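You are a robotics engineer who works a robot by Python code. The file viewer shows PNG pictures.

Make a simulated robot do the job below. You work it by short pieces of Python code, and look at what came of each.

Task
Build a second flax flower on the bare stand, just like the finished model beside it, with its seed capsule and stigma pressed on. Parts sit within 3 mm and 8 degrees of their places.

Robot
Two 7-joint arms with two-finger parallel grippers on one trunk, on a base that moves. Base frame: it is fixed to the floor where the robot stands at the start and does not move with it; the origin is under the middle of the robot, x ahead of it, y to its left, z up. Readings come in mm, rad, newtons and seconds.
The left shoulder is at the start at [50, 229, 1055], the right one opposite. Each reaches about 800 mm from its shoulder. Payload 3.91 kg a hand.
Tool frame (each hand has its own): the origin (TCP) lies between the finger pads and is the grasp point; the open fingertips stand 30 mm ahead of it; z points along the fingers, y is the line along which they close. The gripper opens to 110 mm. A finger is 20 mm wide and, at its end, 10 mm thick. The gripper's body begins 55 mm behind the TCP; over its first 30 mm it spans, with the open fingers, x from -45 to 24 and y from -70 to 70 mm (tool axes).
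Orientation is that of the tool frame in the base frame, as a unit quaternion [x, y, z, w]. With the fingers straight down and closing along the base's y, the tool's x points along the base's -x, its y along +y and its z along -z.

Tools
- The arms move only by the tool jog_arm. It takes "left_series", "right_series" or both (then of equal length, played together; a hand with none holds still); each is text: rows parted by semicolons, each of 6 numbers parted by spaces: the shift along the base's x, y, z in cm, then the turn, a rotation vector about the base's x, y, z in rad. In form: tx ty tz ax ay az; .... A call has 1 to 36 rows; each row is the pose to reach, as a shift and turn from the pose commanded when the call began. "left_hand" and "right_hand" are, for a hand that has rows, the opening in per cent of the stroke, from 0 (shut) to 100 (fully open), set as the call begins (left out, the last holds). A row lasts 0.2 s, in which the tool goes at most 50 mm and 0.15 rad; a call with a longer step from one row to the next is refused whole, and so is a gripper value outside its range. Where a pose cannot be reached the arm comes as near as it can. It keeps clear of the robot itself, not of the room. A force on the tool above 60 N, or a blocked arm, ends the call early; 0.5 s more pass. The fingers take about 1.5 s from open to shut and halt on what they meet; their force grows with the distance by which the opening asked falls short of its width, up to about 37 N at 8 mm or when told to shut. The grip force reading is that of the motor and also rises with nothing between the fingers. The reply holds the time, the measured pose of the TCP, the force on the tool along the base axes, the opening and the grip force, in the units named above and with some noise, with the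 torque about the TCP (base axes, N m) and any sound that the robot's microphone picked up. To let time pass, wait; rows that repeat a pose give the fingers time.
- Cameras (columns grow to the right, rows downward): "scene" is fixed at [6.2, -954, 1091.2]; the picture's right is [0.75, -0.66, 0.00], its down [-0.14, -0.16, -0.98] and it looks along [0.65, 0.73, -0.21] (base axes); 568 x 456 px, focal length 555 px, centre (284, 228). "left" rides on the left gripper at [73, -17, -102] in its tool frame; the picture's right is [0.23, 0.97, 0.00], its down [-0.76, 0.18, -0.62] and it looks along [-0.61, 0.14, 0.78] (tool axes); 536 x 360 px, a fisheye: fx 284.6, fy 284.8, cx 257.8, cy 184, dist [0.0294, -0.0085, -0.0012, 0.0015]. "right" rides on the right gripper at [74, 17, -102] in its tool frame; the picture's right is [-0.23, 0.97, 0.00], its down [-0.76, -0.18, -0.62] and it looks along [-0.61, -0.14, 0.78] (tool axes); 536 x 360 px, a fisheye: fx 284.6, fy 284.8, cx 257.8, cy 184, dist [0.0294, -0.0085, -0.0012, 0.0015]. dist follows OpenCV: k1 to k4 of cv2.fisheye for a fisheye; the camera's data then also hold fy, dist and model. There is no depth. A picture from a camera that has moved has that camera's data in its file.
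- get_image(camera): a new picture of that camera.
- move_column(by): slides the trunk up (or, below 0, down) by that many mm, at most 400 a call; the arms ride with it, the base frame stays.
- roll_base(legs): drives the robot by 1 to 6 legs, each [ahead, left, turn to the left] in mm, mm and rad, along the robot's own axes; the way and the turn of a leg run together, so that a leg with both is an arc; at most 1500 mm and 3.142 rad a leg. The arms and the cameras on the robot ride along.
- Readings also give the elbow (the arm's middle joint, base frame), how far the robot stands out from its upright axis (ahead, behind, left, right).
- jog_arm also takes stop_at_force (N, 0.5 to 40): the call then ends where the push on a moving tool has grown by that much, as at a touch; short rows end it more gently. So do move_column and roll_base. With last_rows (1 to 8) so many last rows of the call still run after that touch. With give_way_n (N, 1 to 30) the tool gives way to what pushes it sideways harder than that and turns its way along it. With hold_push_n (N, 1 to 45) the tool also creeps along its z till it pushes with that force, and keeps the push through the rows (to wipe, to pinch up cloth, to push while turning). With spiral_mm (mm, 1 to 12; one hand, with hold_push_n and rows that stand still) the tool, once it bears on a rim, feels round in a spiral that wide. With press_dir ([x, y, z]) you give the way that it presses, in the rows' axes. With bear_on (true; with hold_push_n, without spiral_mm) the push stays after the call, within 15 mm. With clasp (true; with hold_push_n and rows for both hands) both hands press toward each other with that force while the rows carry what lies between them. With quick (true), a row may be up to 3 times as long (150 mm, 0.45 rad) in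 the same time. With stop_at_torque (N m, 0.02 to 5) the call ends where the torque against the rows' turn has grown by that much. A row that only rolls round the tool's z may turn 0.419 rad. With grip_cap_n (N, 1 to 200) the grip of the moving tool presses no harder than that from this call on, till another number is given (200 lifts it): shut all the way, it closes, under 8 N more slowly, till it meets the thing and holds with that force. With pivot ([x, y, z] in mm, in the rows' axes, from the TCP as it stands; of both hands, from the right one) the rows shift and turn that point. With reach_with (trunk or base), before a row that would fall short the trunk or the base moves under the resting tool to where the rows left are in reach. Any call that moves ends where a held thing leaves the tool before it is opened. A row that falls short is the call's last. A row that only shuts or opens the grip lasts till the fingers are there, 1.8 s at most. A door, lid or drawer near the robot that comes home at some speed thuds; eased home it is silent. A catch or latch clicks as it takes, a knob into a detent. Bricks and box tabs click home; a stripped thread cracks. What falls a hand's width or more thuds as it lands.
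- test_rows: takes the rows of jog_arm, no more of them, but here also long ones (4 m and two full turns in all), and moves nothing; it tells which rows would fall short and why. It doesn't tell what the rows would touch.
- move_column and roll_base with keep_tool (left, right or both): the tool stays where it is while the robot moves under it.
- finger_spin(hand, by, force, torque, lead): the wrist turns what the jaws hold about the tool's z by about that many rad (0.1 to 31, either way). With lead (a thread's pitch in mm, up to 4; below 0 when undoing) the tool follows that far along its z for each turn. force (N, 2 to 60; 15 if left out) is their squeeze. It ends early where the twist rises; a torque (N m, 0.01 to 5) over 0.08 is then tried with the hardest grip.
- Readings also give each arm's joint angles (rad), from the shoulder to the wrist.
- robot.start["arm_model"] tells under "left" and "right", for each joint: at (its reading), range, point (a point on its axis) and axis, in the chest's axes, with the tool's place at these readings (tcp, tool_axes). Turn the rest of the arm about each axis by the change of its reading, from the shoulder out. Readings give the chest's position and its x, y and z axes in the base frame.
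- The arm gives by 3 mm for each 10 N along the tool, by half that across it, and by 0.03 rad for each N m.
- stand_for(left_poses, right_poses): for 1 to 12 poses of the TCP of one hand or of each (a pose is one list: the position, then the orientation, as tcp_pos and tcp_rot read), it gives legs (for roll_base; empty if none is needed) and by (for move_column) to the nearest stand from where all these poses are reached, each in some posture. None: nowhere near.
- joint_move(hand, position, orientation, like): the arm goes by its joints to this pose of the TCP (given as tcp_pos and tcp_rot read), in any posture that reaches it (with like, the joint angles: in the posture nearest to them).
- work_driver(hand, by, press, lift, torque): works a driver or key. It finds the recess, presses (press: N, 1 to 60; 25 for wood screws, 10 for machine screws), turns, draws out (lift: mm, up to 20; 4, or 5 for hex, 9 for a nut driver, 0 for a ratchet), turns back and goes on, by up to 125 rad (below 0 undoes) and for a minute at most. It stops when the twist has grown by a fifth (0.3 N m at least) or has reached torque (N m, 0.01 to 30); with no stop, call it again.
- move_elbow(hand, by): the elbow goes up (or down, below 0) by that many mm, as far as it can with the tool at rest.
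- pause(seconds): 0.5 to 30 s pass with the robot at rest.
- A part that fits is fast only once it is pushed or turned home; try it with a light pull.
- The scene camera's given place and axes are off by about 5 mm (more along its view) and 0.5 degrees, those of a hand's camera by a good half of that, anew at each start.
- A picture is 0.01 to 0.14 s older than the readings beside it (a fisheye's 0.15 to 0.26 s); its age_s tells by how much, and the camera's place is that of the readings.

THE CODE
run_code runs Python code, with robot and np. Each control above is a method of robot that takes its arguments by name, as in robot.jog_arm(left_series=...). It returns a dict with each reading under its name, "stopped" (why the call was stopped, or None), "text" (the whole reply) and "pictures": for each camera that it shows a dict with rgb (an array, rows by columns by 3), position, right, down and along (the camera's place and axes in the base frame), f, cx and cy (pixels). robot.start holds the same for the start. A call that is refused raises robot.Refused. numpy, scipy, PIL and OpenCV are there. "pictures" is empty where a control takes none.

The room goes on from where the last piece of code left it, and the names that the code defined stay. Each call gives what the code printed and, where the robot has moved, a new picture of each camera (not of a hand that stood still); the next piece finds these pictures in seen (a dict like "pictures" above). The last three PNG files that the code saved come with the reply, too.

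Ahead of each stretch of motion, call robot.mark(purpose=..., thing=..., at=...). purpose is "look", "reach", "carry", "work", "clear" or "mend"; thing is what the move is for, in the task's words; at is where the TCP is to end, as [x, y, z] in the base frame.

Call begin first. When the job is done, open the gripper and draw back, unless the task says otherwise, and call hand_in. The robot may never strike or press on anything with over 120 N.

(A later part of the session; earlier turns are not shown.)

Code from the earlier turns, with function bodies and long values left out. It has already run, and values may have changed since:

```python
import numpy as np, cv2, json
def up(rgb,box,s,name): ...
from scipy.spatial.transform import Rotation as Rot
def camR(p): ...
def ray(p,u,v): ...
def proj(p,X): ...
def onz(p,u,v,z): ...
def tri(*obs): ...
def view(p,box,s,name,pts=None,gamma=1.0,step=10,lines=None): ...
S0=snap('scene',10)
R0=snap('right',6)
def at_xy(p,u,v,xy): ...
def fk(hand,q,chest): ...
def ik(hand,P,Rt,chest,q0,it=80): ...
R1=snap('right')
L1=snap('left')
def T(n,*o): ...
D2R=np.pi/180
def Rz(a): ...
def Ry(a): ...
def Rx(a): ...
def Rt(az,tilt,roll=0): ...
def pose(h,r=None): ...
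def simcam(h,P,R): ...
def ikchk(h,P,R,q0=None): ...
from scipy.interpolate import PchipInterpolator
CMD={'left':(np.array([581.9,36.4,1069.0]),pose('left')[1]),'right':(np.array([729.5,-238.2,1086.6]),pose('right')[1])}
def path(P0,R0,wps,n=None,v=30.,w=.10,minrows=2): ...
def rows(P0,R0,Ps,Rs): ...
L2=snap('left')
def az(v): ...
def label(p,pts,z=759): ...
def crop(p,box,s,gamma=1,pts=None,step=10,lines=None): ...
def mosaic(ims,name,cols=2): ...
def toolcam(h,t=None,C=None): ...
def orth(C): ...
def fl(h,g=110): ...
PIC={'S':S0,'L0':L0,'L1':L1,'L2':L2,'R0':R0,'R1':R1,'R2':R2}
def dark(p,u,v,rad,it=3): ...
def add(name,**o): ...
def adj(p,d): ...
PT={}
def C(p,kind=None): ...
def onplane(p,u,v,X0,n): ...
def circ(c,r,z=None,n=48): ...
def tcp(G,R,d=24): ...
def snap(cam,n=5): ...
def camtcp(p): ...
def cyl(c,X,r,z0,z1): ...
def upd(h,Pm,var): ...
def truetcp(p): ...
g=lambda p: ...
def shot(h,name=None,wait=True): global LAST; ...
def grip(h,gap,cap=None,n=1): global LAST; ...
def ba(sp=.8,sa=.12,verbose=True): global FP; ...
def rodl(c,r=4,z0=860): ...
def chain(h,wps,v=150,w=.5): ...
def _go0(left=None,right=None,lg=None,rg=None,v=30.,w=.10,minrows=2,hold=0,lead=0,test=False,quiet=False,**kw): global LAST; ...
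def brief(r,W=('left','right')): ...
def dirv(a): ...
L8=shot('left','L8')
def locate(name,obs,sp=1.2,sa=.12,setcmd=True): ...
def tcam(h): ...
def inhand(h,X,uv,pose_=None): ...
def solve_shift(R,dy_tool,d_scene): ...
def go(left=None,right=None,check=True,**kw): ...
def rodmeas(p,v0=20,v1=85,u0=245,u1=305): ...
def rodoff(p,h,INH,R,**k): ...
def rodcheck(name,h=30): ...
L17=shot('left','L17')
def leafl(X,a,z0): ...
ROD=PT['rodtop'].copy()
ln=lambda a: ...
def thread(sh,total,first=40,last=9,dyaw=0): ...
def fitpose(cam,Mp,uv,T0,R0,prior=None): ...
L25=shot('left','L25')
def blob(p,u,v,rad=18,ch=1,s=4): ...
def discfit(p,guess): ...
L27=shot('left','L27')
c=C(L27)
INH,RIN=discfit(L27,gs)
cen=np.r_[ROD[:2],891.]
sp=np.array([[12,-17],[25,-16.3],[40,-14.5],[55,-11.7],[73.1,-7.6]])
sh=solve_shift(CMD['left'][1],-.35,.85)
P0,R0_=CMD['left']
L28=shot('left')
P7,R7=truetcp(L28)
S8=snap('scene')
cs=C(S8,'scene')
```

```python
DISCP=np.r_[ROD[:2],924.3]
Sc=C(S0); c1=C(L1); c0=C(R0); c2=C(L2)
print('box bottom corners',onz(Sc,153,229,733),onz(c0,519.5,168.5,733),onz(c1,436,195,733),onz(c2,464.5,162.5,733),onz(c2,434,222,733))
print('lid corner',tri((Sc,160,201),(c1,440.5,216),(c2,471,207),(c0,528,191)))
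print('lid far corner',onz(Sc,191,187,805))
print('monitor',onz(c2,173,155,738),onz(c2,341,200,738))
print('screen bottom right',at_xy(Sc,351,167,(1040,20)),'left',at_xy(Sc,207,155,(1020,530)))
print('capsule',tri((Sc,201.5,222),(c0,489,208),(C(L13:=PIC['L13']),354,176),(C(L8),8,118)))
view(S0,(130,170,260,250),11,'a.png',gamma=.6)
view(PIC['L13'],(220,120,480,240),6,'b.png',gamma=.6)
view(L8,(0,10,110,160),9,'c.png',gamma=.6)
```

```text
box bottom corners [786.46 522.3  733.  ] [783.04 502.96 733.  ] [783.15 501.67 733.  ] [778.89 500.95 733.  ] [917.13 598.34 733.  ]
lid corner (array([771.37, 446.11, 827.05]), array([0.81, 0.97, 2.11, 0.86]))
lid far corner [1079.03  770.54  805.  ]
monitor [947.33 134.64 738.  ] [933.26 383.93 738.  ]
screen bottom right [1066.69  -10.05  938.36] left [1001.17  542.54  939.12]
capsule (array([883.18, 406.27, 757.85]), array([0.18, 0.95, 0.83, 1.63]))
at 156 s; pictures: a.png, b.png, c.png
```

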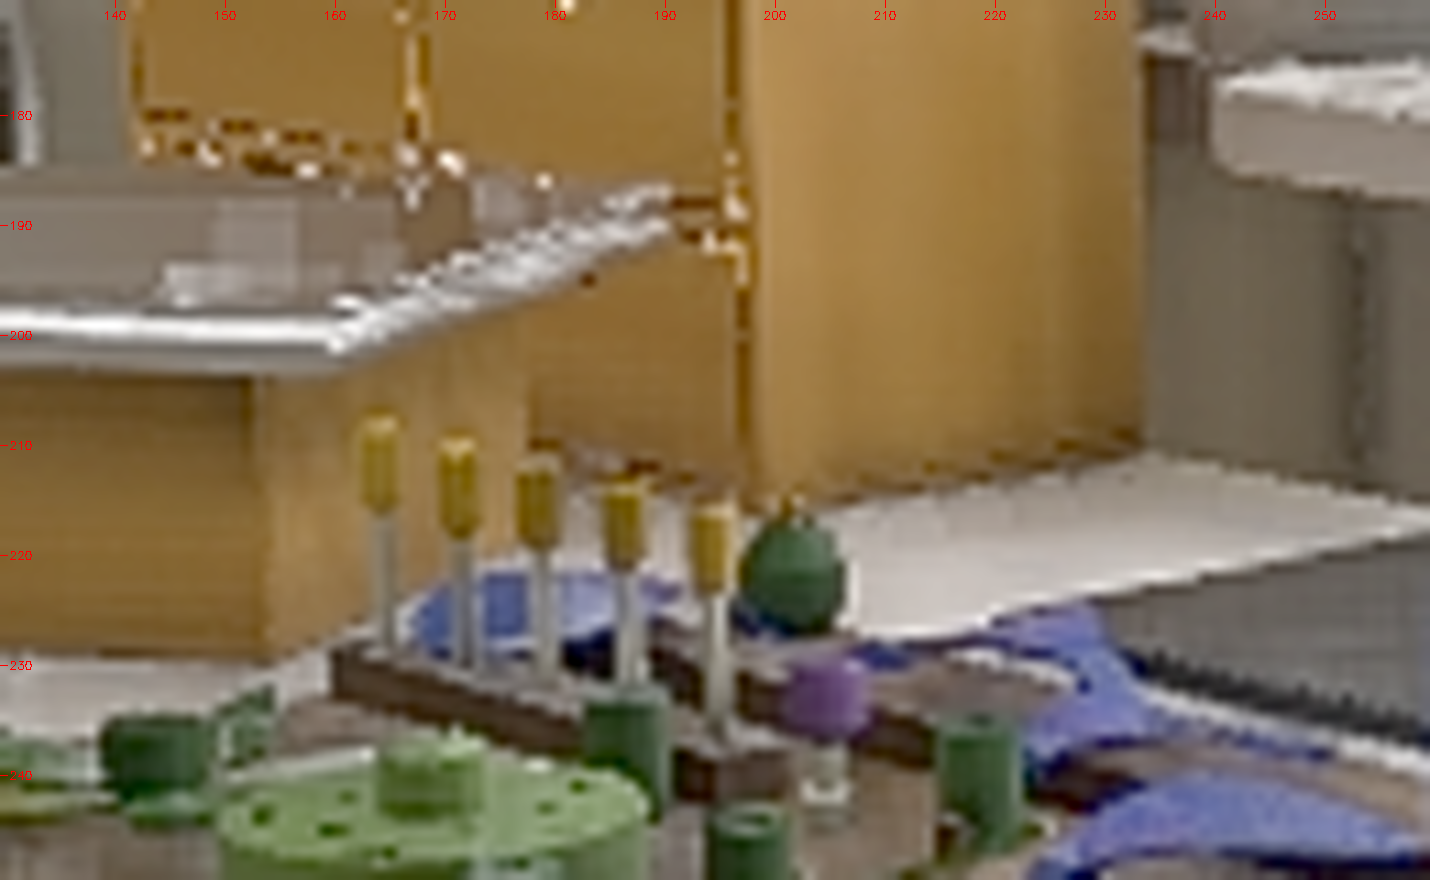

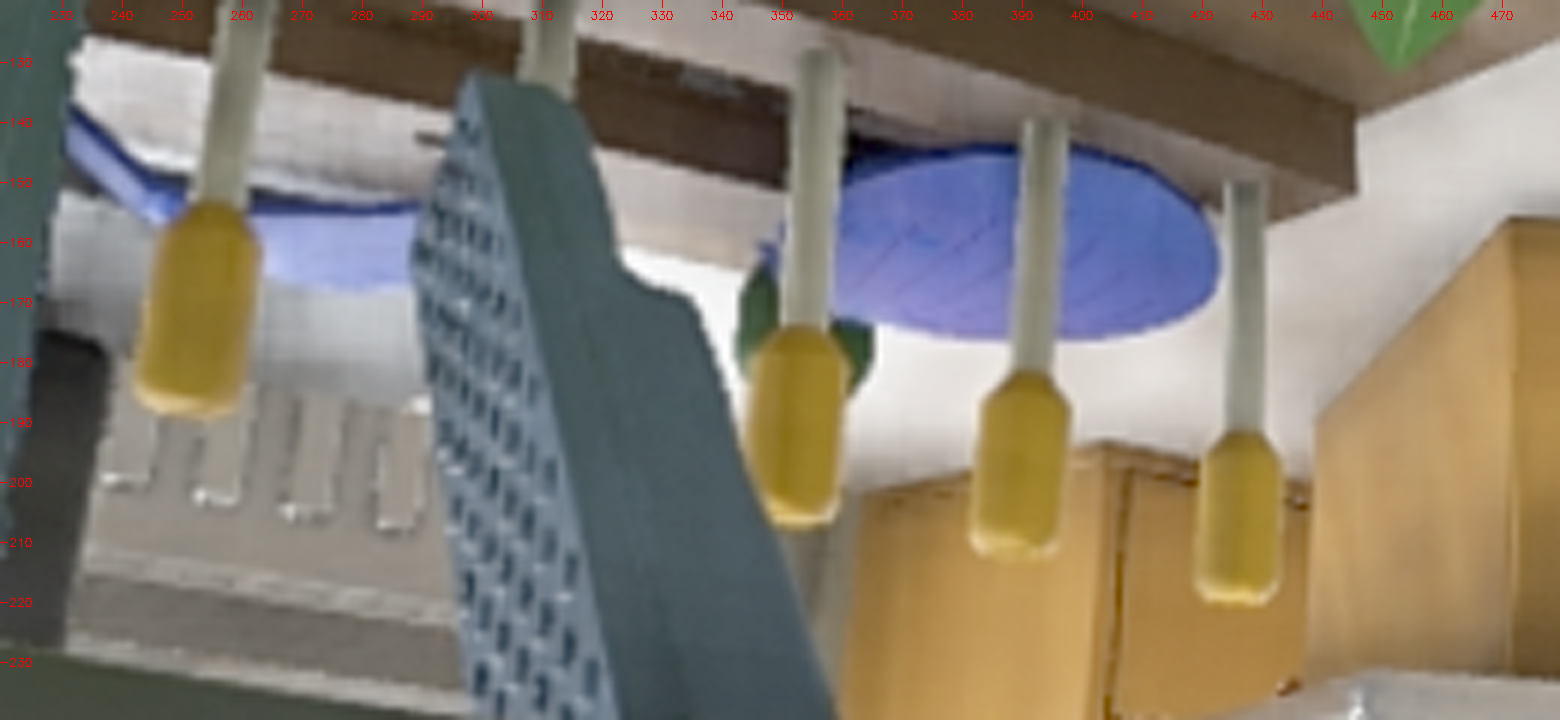

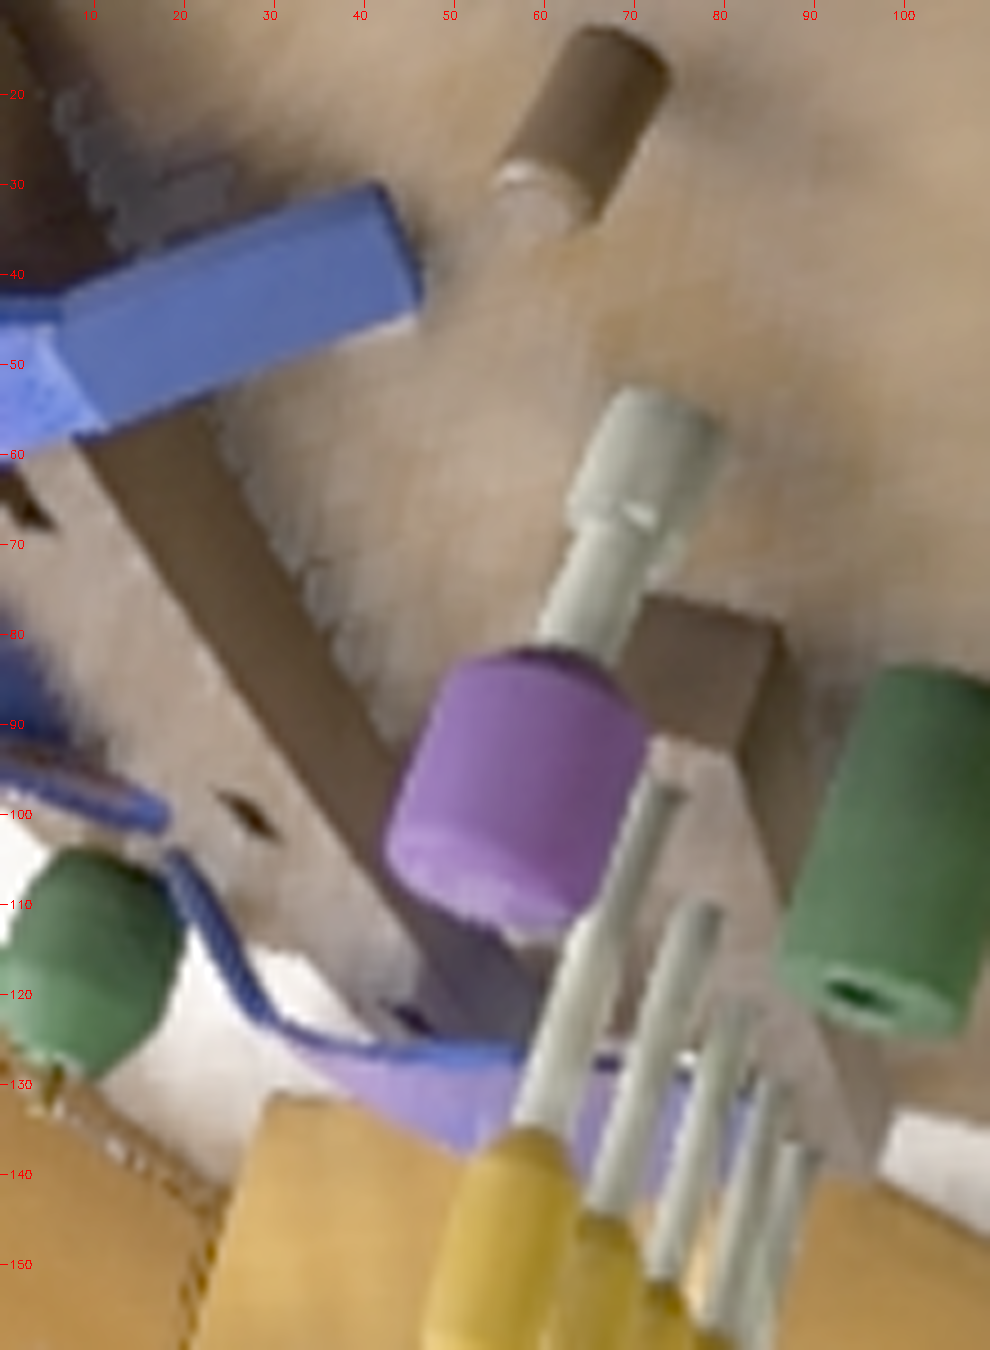

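```python
P0,R0_=CMD['left']
Pc=P0+[0,0,42]-5*dirv(-38)
robot.mark(purpose="clear",thing="receptacle disc",at=list(Pc))
r=go(left=[(Pc,R0_)],lg=42,lead=2,v=20)
L29=shot('left','L29')
robot.mark(purpose="reach",thing="seed capsule",at=[878,402,785])
w=[((720,-150,985),Rt(-24,10)),((790,130,925),Rt(8,4)),((850,300,865),Rt(25,4))]
r=go(left=w,w=.12,v=35)
L30=shot('left','L30'); c=C(L30)
view(L30,(60,0,500,240),3,'a.png',gamma=.7,pts=proj(c,[PT[n] for n in('slot2','slot3','slot4','stigma','an1','bcFR')]),step=20)
view(L29,(150,0,400,200),5,'b.png',gamma=.7)
```

```text
4 rows: every row is in reach
left pos [ 696.6 -279.7  986.5] err [-1.36  0.72 -0.59] rot err [ 0.08 -0.32 -0.08] F [-0.8, -0.2, -0.1]  gap 41.6 grip 0.0 q [ 1.99 -0.18 -1.6   1.45 -1.32  1.4  -2.18] elbow [657.4, 43.5, 1185.0]
stopped: None | chest [334.7, -110.0, 1059.6] | t 158.0 {}
left cam-tcp [ 697.95 -280.08  986.19] vs cmd [ 0.43  0.11 -0.71] [ 0.08 -0.07 -0.06]
21 rows: every row is in reach
left pos [850.9 301.4 866.8] err [0.9 1.4 1.8] rot err [ 0.32 -0.16  0.21] F [-0.2, 0.2, 0.5]  gap 41.6 grip 0.1 q [ 1.83  1.04 -1.97  1.43 -1.47  1.37 -2.35] elbow [555.1, 373.2, 1096.1]
stopped: None | chest [333.8, -111.5, 1059.3] | t 163.2 {}
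left cam-tcp [850.79 299.43 866.02] vs cmd [ 0.56 -0.92  0.57] [ 0.27 -0.11  0.1 ]
at 164 s; pictures: scene, left, a.png, b.png
```

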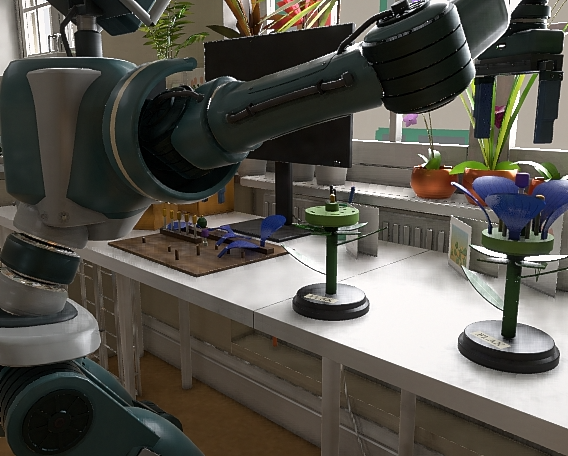

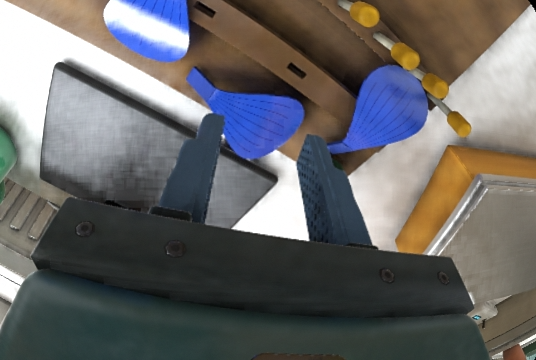

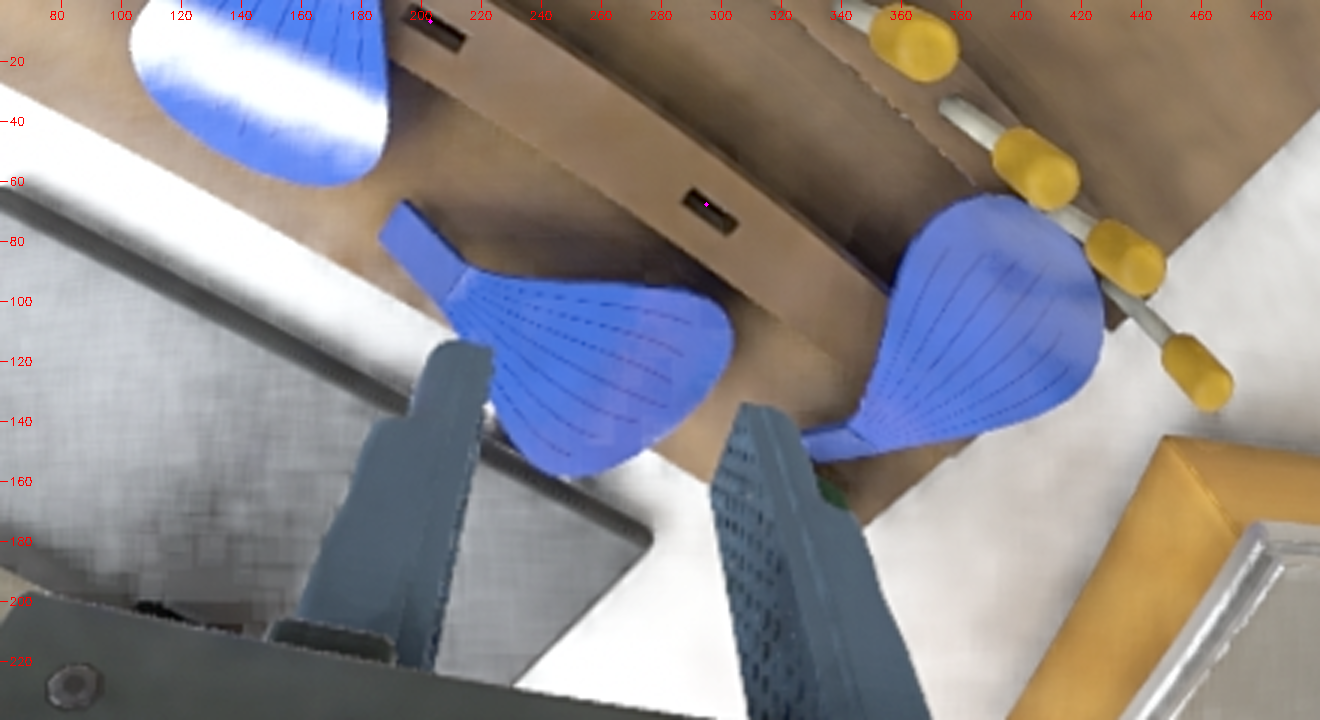

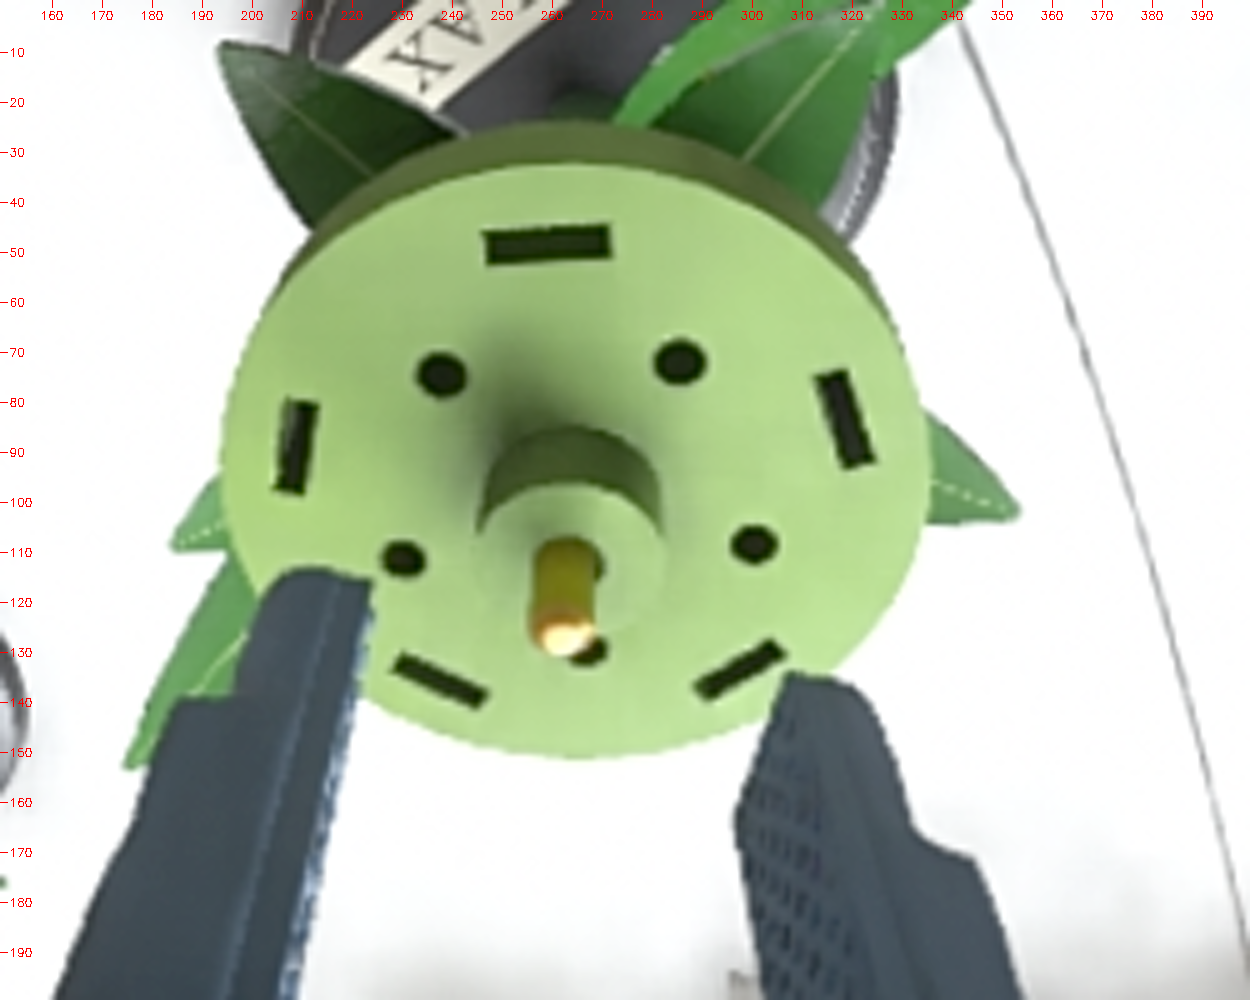

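```python
locate('L30',dict(slot3=(204.3,8.7),slot4=(296.5,70)),sp=1.2,setcmd=False)
KN=np.array([0,.12,.25,.4,.55,.68,.8,.9,.96,1.0])
SH0=np.r_[30,13,3.5,80,3,75,-15, 6.5,9.5,16,25,32,35,34,27,18.5,4.]  # Lt,wt,tt,Lb,phi0,phi1,phi2,w...
def blade(sh,n=30):
    u=np.r_[np.linspace(0,.85,n-9,endpoint=False),1-.15*np.linspace(1,0,10)**1.7]
    uu=np.linspace(0,1,101); ph=(sh[4]+sh[5]*uu+sh[6]*uu**2)*D2R
    x=np.r_[0,np.cumsum(np.sin((ph[1:]+ph[:-1])/2))]*sh[3]/100; z=sh[0]+np.r_[0,np.cumsum(np.cos((ph[1:]+ph[:-1])/2))]*sh[3]/100
    return u,np.interp(u,uu,x),np.interp(u,uu,z),np.interp(u,uu,ph),PchipInterpolator(KN,sh[7:])(u)
def petal_hulls(sh,th=2.0):
    u,x,z,ph,w=blade(sh); H=[np.array([[a*sh[2]/2,b*sh[1]/2,c_] for a in(-1,1) for b in(-1,1) for c_ in(0,sh[0])])]
    ring=np.stack([np.c_[x+a*th/2*np.cos(ph),b*w,z-a*th/2*np.sin(ph)] for a in(-1,1) for b in(-1,1)],1)
    for i in range(len(u)-1): H.append(np.r_[ring[i],ring[i+1]])
    return np.array(H)
def render(c,H,T,R,box,s=3):
    x0,y0,x1,y1=box; uv=proj(c,(H.reshape(-1,3)@R.T+T)).reshape(-1,8,2)
    q=(((uv-[x0,y0]+.5)*s-.5)*16).round().astype(np.int32); m=np.zeros(((y1-y0)*s,(x1-x0)*s),np.uint8)
    for a in q: cv2.fillConvexPoly(m,cv2.convexHull(a),255,cv2.LINE_8,4)
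    m=cv2.resize(m.astype(np.float32)/255,(x1-x0,y1-y0),interpolation=cv2.INTER_AREA)
    return m
def outline(c,sh,T,R):
    u,x,z,ph,w=blade(sh); e=np.r_[[[0,sh[1]/2,0]],np.c_[x,w,z]]; e2=(e*[1,-1,1])[::-1]
    return proj(c,np.r_[e,e2,e[:1]]@R.T+T)
def petal_from(end,neck,tip,sh):
    z=(neck-end)/np.linalg.norm(neck-end); x=(tip-neck); x-=z*np.dot(x,z); x/=np.linalg.norm(x)
    return np.array(end,float),np.c_[x,np.cross(z,x),z]
c30=C(L30);c2=C(L2);c1=C(L1);cr1=C(R1);c17=C(L17);c25=C(L25);c8=C(L8);Sc=C(S0)
K={}
K[2]=(T('e2',(c25,80,66),(Sc,218.3,256.3)),T('n2',(c25,63,95),(c2,169,8),(cr1,459.3,31),(Sc,226,248.5)),T('t2',(c2,133,77),(cr1,451,76),(c1,256,185)))
K[3]=(T('e3',(c17,363,143),(c25,166,165),(c8,43.5,37)),T('n3',(c17,367,173),(c2,257.5,104.5),(c8,8,51)),T('t3',(c30,146,58),(c2,243,152),(cr1,492,99)))
K[4]=(T('e4',(c30,190.5,72),(c2,275.5,156),(cr1,506,94)),T('n4',(c30,212.5,94.5),(c2,295,171),(cr1,519,96)),T('t4',(c30,290,138),(c2,345,177)))
K[5]=(onz(c30,327,149,742),T('n5',(c30,347,146),(c8,30,123)),onz(c30,412,70,752))
print(K[5])
S1c=PT['slot2']+(PT['slot2']-PT['slot3']); print(S1c)
```

```text
locate [-0.87 -1.27 -0.46 -0.05  0.03  0.02] res [-0.  -0.  -0.1 -0.2]
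true tcp [850.33 297.88 865.44] cmd [850.23 300.35 865.45] [ 0.22 -0.09  0.1 ]
e2 [730.19 102.16 743.55] [0.18 0.06]
n2 [749.86  98.96 759.52] [0.74 0.2  0.29 0.28]
t2 [825.8   82.89 765.23] [4.19 1.48 2.34]
e3 [792.08 198.78 743.27] [0.46 0.38 0.12]
n3 [812.61 198.73 759.3 ] [0.78 0.8  0.25]
t3 [894.4  213.55 743.96] [0.34 1.19 0.6 ]
e4 [883.38 250.91 745.82] [0.56 0.22 0.18]
n4 [880.76 274.61 763.15] [1.03 1.   0.5 ]
t4 [885.84 357.63 737.19] [1.08 0.74]
n5 [846.74 390.42 761.57] [2.09 1.35]
(array([869.68, 391.62, 742.  ]), array([846.74, 390.42, 761.57]), array([763.86, 382.11, 752.  ]))
[840.73  75.68 755.22]
at 164 s; pictures: none, as the robot has not moved
```

```python
import time
from scipy import ndimage as ndi
def blue(p):
    im=p['rgb'].astype(np.float32); r_,g_,b_=im[...,0],im[...,1],im[...,2]
    return (b_-np.maximum(r_,g_)*.5-g_*.5)/(b_+25)
def fingermask(p):
    m=np.zeros(p['rgb'].shape[:2],np.uint8); h=p.get('kind')
    if h not in('left','right'): return m>0
    t=tcam(h); g=p.get('gap',110)/2
    bx=[(-11,11,s*(g-1),s*(g+11.5),0,31) for s in(-1,1)]+[(-11,11,s*(g-1),s*(g+17),-55,4) for s in(-1,1)]+[(-24,25,y,y+14,-56,-54) for y in range(-72,70,12)]+[(-24,25,y,y+14,-85,-54) for y in range(-72,70,12)]
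    for b in bx:
        X=np.array([[x,y,z] for x in b[:2] for y in b[2:4] for z in b[4:]]); cv2.fillConvexPoly(m,cv2.convexHull(proj(t,X).round().astype(np.int32)),1)
    return ndi.binary_dilation(m>0,iterations=1)
for k in('L0','L1','L2'): PIC[k]['kind']='left'
for k in('R0','R1','R2'): PIC[k]['kind']='right'
PIC['L3']['gap']=32;PIC['L4']['gap']=32
def prep(p,c,sh,T0,R0,others=(),m=9):
    H=petal_hulls(sh); uv=proj(c,H.reshape(-1,3)@R0.T+T0); Hh,Ww=p['rgb'].shape[:2]
    box=(max(int(uv[:,0].min())-m,0),max(int(uv[:,1].min())-m,0),min(int(uv[:,0].max())+m,Ww),min(int(uv[:,1].max())+m,Hh)); x0,y0,x1,y1=box
    b=blue(p)[y0:y1,x0:x1]; im=p['rgb'][y0:y1,x0:x1].astype(float)
    fg=b>.17; fm=fingermask(p)[y0:y1,x0:x1]; fg&=~fm
    # local soft edge
    loc=ndi.maximum_filter(b*~fm,5); bgv=np.minimum(ndi.minimum_filter(b,5),.0)
    a=np.clip((b-bgv)/np.maximum(loc-bgv,.28),0,1); a[ndi.binary_erosion(fg,iterations=1)]=1; a[~ndi.binary_dilation(b>.12,iterations=1)]=0
    mod=render(c,H,T0,R0,box)>.5
    occ=((im[...,1]>im[...,0]+12)&(im[...,1]>im[...,2]+8))|((im[...,1]>im[...,2]+55)&(im[...,0]>im[...,2]+70))|((im[...,0]>im[...,1]+14)&(im[...,2]>im[...,1]+22))
    hi=(im.min(2)>150)&(im[...,2]>235)&(im[...,2]-im[...,0]>-2)&ndi.binary_closing(np.pad(fg,12),iterations=9)[12:-12,12:-12]
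    w=~(fm|ndi.binary_dilation(occ,iterations=1)|ndi.binary_dilation(hi,iterations=2))&ndi.binary_dilation(mod,iterations=m-2)
    for To,Ro in others: w&=~ndi.binary_dilation(render(c,H,To,Ro,box)>.3,iterations=2)
    return dict(c=c,box=box,a=a.astype(np.float32),w=w.astype(np.float32),p=p)
def resid(v,H,T,R,sig):
    e=(render(v['c'],H,T,R,v['box'])-v['a'])*v['w']
    return cv2.GaussianBlur(e,(0,0),sig).ravel()
def mv(T,R,x):
    dR=Rot.from_rotvec(x[3:]*D2R).as_matrix(); cen=T+R@[15,0,55]; return cen+x[:3]+dR@(T-cen),dR@R
def lm(f,x,step,it=6,lam=1e-2,verbose=False):
    r0=f(x); c0=r0@r0
    for k in range(it):
        J=np.stack([(f(x+np.eye(len(x))[i]*step[i])-f(x-np.eye(len(x))[i]*step[i]))/2 for i in range(len(x))],1)
        A=J.T@J; g=J.T@r0
        for _ in range(6):
            d=-np.linalg.solve(A+lam*np.diag(np.diag(A))+1e-6*np.eye(len(x)),g)*step; r1=f(x+d)
            if r1@r1<c0: x=x+d; r0=r1; c0=r1@r1; lam/=3; break
            lam*=6
        else: break
    return x,c0
def fitpetal(views,sh,T0,R0,sig=1.2,it=6,prior=None):
    H=petal_hulls(sh)
    f=lambda x:np.concatenate([resid(v,H,*mv(T0,R0,x),sig) for v in views]+([x/prior] if prior is not None else []))
    x,c=lm(f,np.zeros(6),np.array([.5,.5,.5,.7,.7,.7]),it); return (*mv(T0,R0,x),c,x)
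SH=SH0.copy(); SH[0]=26
PET={k:petal_from(*K[k],SH) for k in K}
PET[1]=(np.array([840.7,75.7,740.5]),Rz(2.6))
VW={1:['R1','L3','L4','L13','S','L25'],2:['R1','L1','L2','L25','S'],3:['L2','L3','L17','L30','R1','L1'],4:['L30','L2','L17','L18','R1'],5:['L30','L13','L14','R0','L2']}
def getviews(k): return [prep(PIC[n],C(PIC[n]),SH,*PET[k],others=[PET[j] for j in PET if j!=k]) for n in VW[k]]
def showfit(ks,name):
    ims=[]
    for k in ks:
        for v in getviews(k):
            x0,y0,x1,y1=v['box']; s=max(1,int(300/max(x1-x0,y1-y0)))
            im=crop(v['p'],v['box'],s,gamma=.7,lines=[outline(v['c'],SH,*PET[k])],step=1000); o=np.zeros((300,300,3),np.uint8); im=im[:300,:300]; o[:im.shape[0],:im.shape[1]]=im; ims.append(o)
        ims+= [np.zeros((300,300,3),np.uint8)]*(6-len(VW[k]))
    mosaic(ims,name,6)
t0=time.time()
for k in PET:
    Tn,Rn,cc,x=fitpetal(getviews(k),SH,*PET[k],sig=2.5,it=4); PET[k]=(Tn,Rn); print(k,cc,x,time.time()-t0)
showfit([1,2,3,4,5],'a.png')
```

```text
2 214.61407 [-0.72 -0.97 -3.37  2.61 -2.32 -0.05] 0.3696937561035156
3 1391.6016 [ 3.07  1.55 -9.8  -5.83  8.77 -0.75] 0.6663186550140381
4 172.84668 [ 1.43  2.02 -8.53 -7.63  7.13  2.89] 0.9175217151641846
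5 586.4279 [-3.78 -0.27 -1.9   2.48 -2.54  2.62] 1.138716697692871
1 219.35071 [ 7.86 -1.05 -1.92 -0.94  8.43  0.82] 1.4602444171905518
at 164 s; pictures: a.png
```

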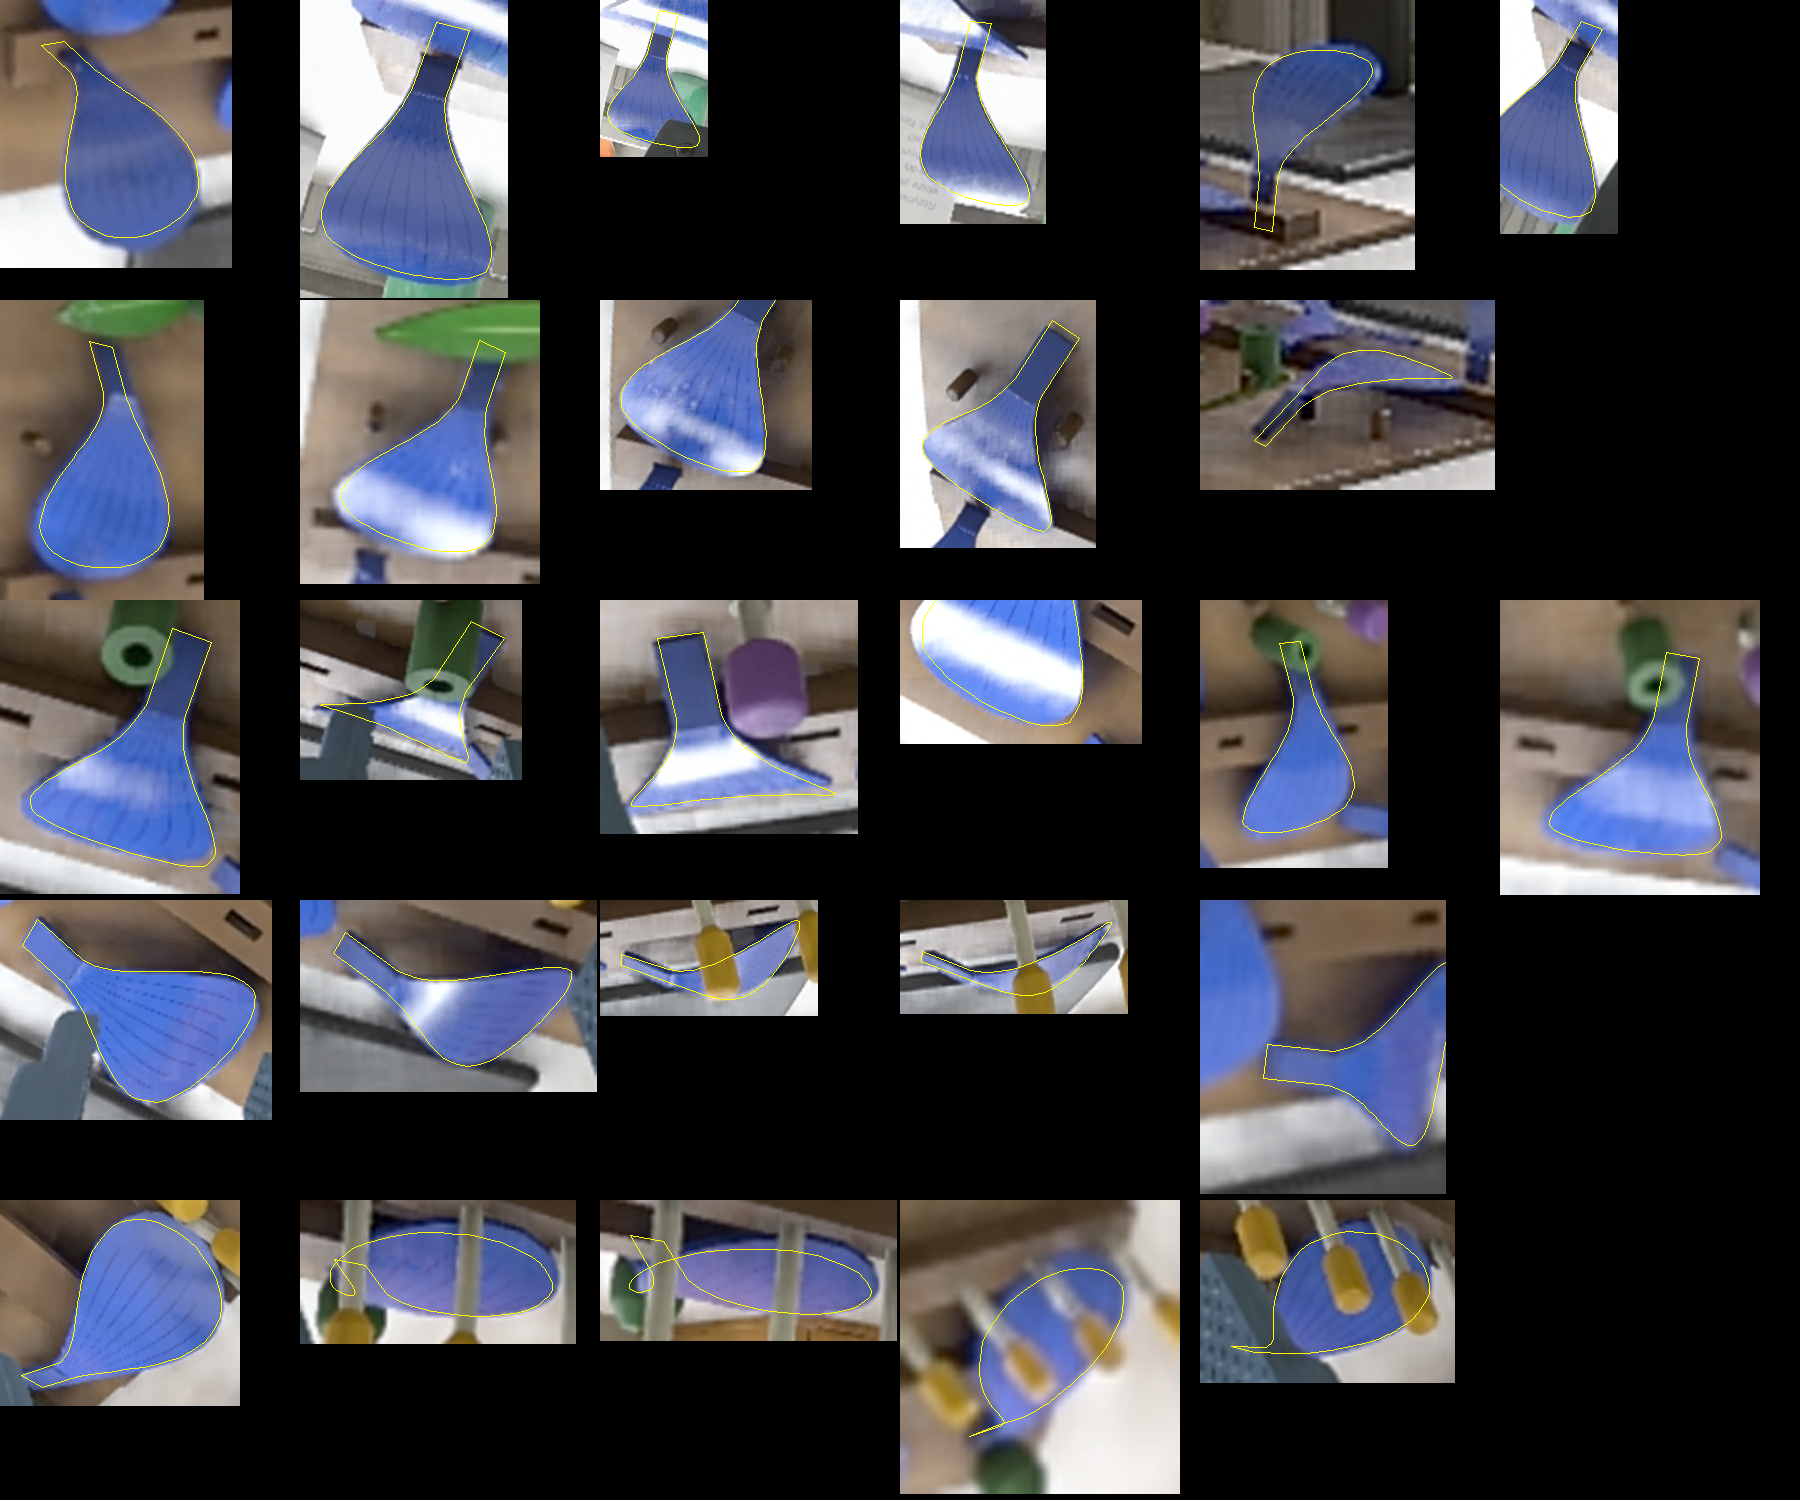

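```python
_prep0=prep
def getviews(k):
    vs=[_prep0(PIC[n],C(PIC[n]),SH,*PET[k],others=[PET[j] for j in PET if j!=k]) for n in VW[k]]
    for v in vs:
        x0,y0,x1,y1=v['box']; im=v['p']['rgb'][y0:y1,x0:x1].astype(float)
        if k==1:
            Hh=np.array([[[a*4,b*9,c_] for a in(-1,1) for b in(-1,1) for c_ in(-3,17)]]); v['w']*=render(v['c'],Hh,*PET[1],v['box'])<.1
        if k==5 and v['p'] is not L30:
            pale=(np.abs(im[...,0]-im[...,1])<12)&(im[...,1]>im[...,2]+2)&(im.mean(2)<200); v['w']*=~ndi.binary_dilation(pale,iterations=2)
    return vs
for rnd in range(2):
    ks=[1,2,3,4,5]; VS={k:getviews(k) for k in ks}; n=len(SH)
    def f(x):
        H=petal_hulls(SH+x[:n]); o=[resid(v,H,*mv(*PET[k],x[n+6*i:n+6*i+6]),1.0)*(.6 if k==5 else 1) for i,k in enumerate(ks) for v in VS[k]]
        w=(SH+x[:n])[7:]
        return np.concatenate(o+[[(w[0]-(SH+x[:n])[1]/2)*3,((SH+x[:n])[2]-3.2)*2]])
    step=np.r_[.5,.4,.4,.7,1.5,2,2,[.5]*10,np.tile([.5,.5,.5,.7,.7,.7],5)]
    x,cc=lm(f,np.zeros(n+30),step,it=5)
    SH=SH+x[:n]
    for i,k in enumerate(ks): PET[k]=mv(*PET[k],x[n+6*i:n+6*i+6])
    print(cc,SH)
u,bx,bz,ph,bw=blade(SH); print(np.c_[u,bx,bz,ph/D2R,bw].round(1).tolist())
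for k in sorted(PET):
    Tn,Rn=PET[k]; print(k,'end',Tn,'neck',Tn+Rn[:,2]*SH[0],'tabdir',Rn[:,2],'y',Rn[:,1],'tip',Tn+Rn@[bx[-1],0,bz[-1]],'zmin',(petal_hulls(SH).reshape(-1,3)@Rn.T+Tn)[:,2].min())
showfit([1,2,3,4,5],'a.png')
```

```text
2257.391546717356 [ 24.53  13.95   3.26  84.33   8.38  71.81 -21.43   6.97  11.56  18.08  26.71  33.44  35.83  33.08  27.37  19.23   6.15]
2220.206465927976 [ 24.69  14.13   3.18  83.98   9.96  73.28 -24.36   7.07  11.69  18.2   26.75  33.48  35.92  33.15  27.59  19.24   5.21]
[[0.0, 0.0, 24.7, 10.0, 7.1], [0.0, 0.7, 28.0, 12.9, 8.5], [0.1, 1.5, 31.3, 15.7, 10.1], [0.1, 2.5, 34.6, 18.5, 11.8], [0.2, 3.7, 37.8, 21.2, 13.6], [0.2, 5.0, 40.9, 23.8, 15.7], [0.2, 6.4, 44.0, 26.3, 17.8], [0.3, 8.0, 47.0, 28.8, 20.1], [0.3, 9.7, 49.9, 31.1, 22.5], [0.4, 11.5, 52.8, 33.4, 24.8], [0.4, 13.4, 55.6, 35.6, 27.0], [0.4, 15.5, 58.3, 37.8, 29.1], [0.5, 17.6, 61.0, 39.8, 31.1], [0.5, 19.8, 63.6, 41.8, 32.7], [0.6, 22.1, 66.1, 43.7, 33.9], [0.6, 24.5, 68.5, 45.5, 34.9], [0.6, 26.9, 70.8, 47.2, 35.7], [0.7, 29.5, 73.1, 48.8, 35.9], [0.7, 32.1, 75.3, 50.4, 35.3], [0.8, 34.7, 77.4, 51.9, 34.2], [0.8, 37.4, 79.5, 53.3, 32.8], [0.8, 40.2, 81.5, 54.6, 31.0], [0.9, 42.0, 82.8, 55.5, 29.3], [0.9, 43.8, 84.0, 56.2, 27.4], [0.9, 45.4, 85.0, 56.9, 25.0], [0.9, 46.8, 85.9, 57.4, 22.1], [1.0, 48.0, 86.7, 57.9, 18.8], [1.0, 49.0, 87.4, 58.3, 14.5], [1.0, 49.9, 87.9, 58.6, 10.1], [1.0, 50.5, 88.2, 58.8, 6.8], [1.0, 50.7, 88.4, 58.9, 5.2]]
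1 end [836.62  74.58 746.31] neck [841.69  74.68 770.47] tabdir [0.21 0.   0.98] y [-0.04  1.    0.  ] tip [904.37  76.76 822.39] zmin 745.9569623312761
2 end [730.91 102.5  742.9 ] neck [749.75  98.47 758.34] tabdir [ 0.76 -0.16  0.63] y [ 0.22  0.98 -0.01] tip [829.22  80.79 758.63] zmin 741.5861768371396
3 end [791.68 198.51 743.96] neck [812.98 200.   756.36] tabdir [0.86 0.06 0.5 ] y [-0.08  1.    0.02] tip [893.25 206.65 744.51] zmin 742.4663880007283
4 end [884.69 251.01 744.78] neck [883.92 272.28 757.31] tabdir [-0.03  0.86  0.51] y [-1.   -0.02 -0.02] tip [882.13 352.87 745.92] zmin 743.2778755872142
5 end [867.45 392.46 745.34] neck [847.84 390.53 760.21] tabdir [-0.79 -0.08  0.6 ] y [ 0.08 -1.   -0.03] tip [766.7  384.12 758.11] zmin 743.8987025144378
at 164 s; pictures: a.png
```

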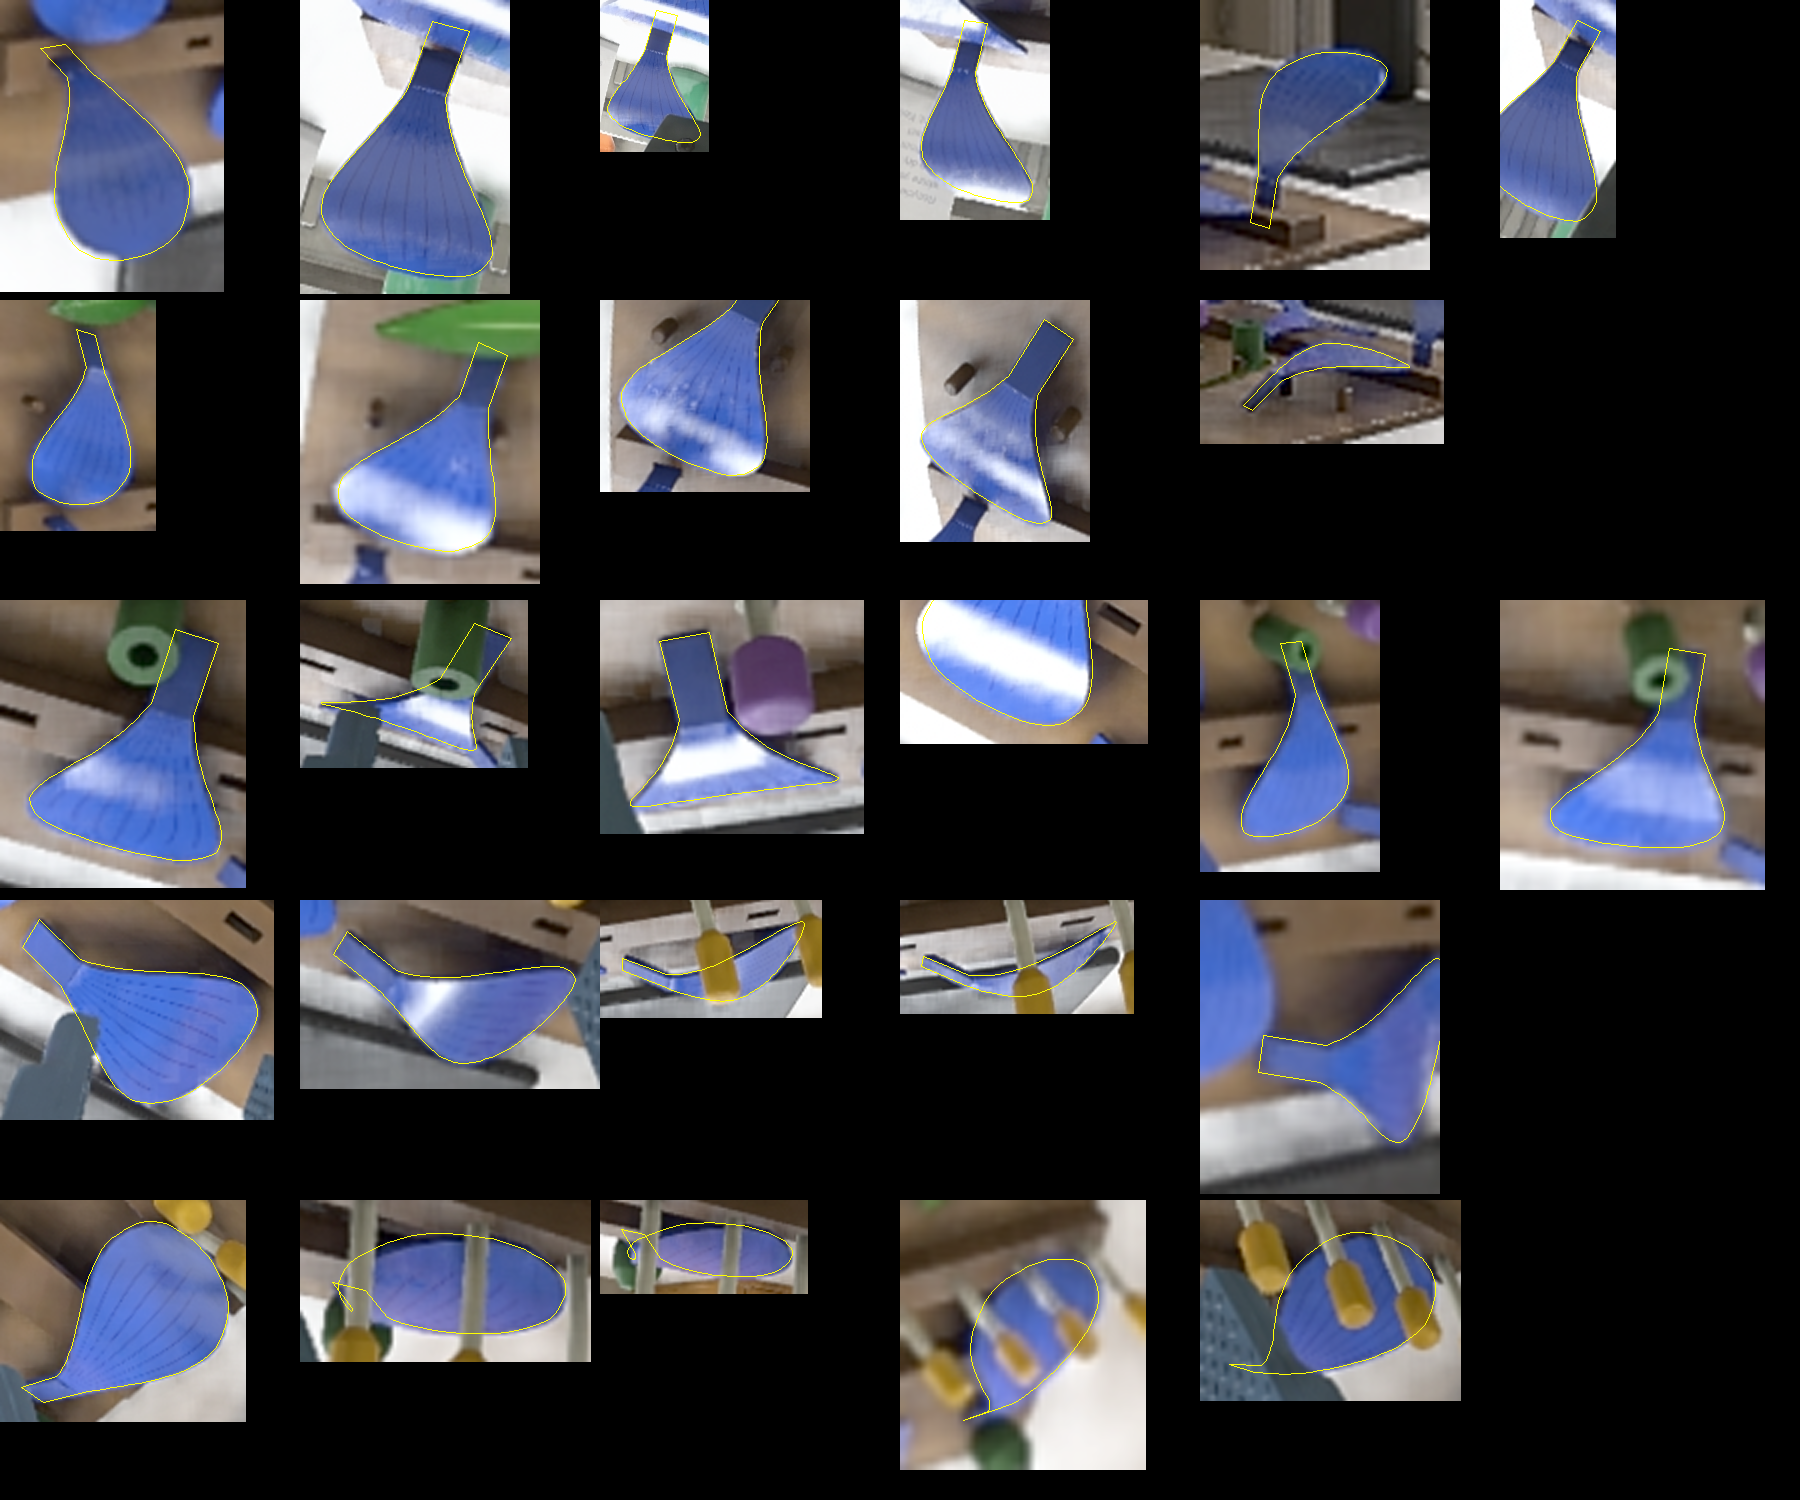

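```python
AZB=36; T2=10; Rb=Rt(AZB,T2); G=np.array([883,406,755.]); pre=tcp(G,Rb,21)+[0,0,42]
go(left=[(pre+[-4,-25,18],Rt(33,9)),(pre,Rb),(tcp(G,Rb,21),Rb)],test=True)
r=go(left=[(pre+[-4,-25,18],Rt(33,9)),(pre,Rb)],v=25)
L31=shot('left','L31'); c=C(L31)
view(L31,(60,0,420,200),4,'a.png',gamma=.7,pts=proj(c,[PT[n] for n in('slot3','slot4','bcFR')]+[G,[883,406,741],[883,406,775]]),lines=[outline(c,SH,*PET[k]) for k in(4,5)],step=10)
view(L31,(225,60,305,140),14,'b.png',gamma=.6,step=5)
```

```text
7 rows: every row is in reach
7 rows: every row is in reach
left pos [881.8 402.3 816.4] err [ 1.75 -1.56 -1.28] rot err [0.1  0.01 0.26] F [0.6, 0.0, -0.5]  gap 41.6 grip 0.0 q [ 1.68  1.02 -1.96  1.09 -1.5   1.2  -2.44] elbow [561.5, 372.1, 1071.2]
stopped: None | chest [333.8, -111.5, 1059.3] | t 165.5 {}
left cam-tcp [879.66 401.95 816.98] vs cmd [-0.75 -1.58 -0.44] [ 0.1  -0.19  0.01]
at 166 s; pictures: scene, left, a.png, b.png
```

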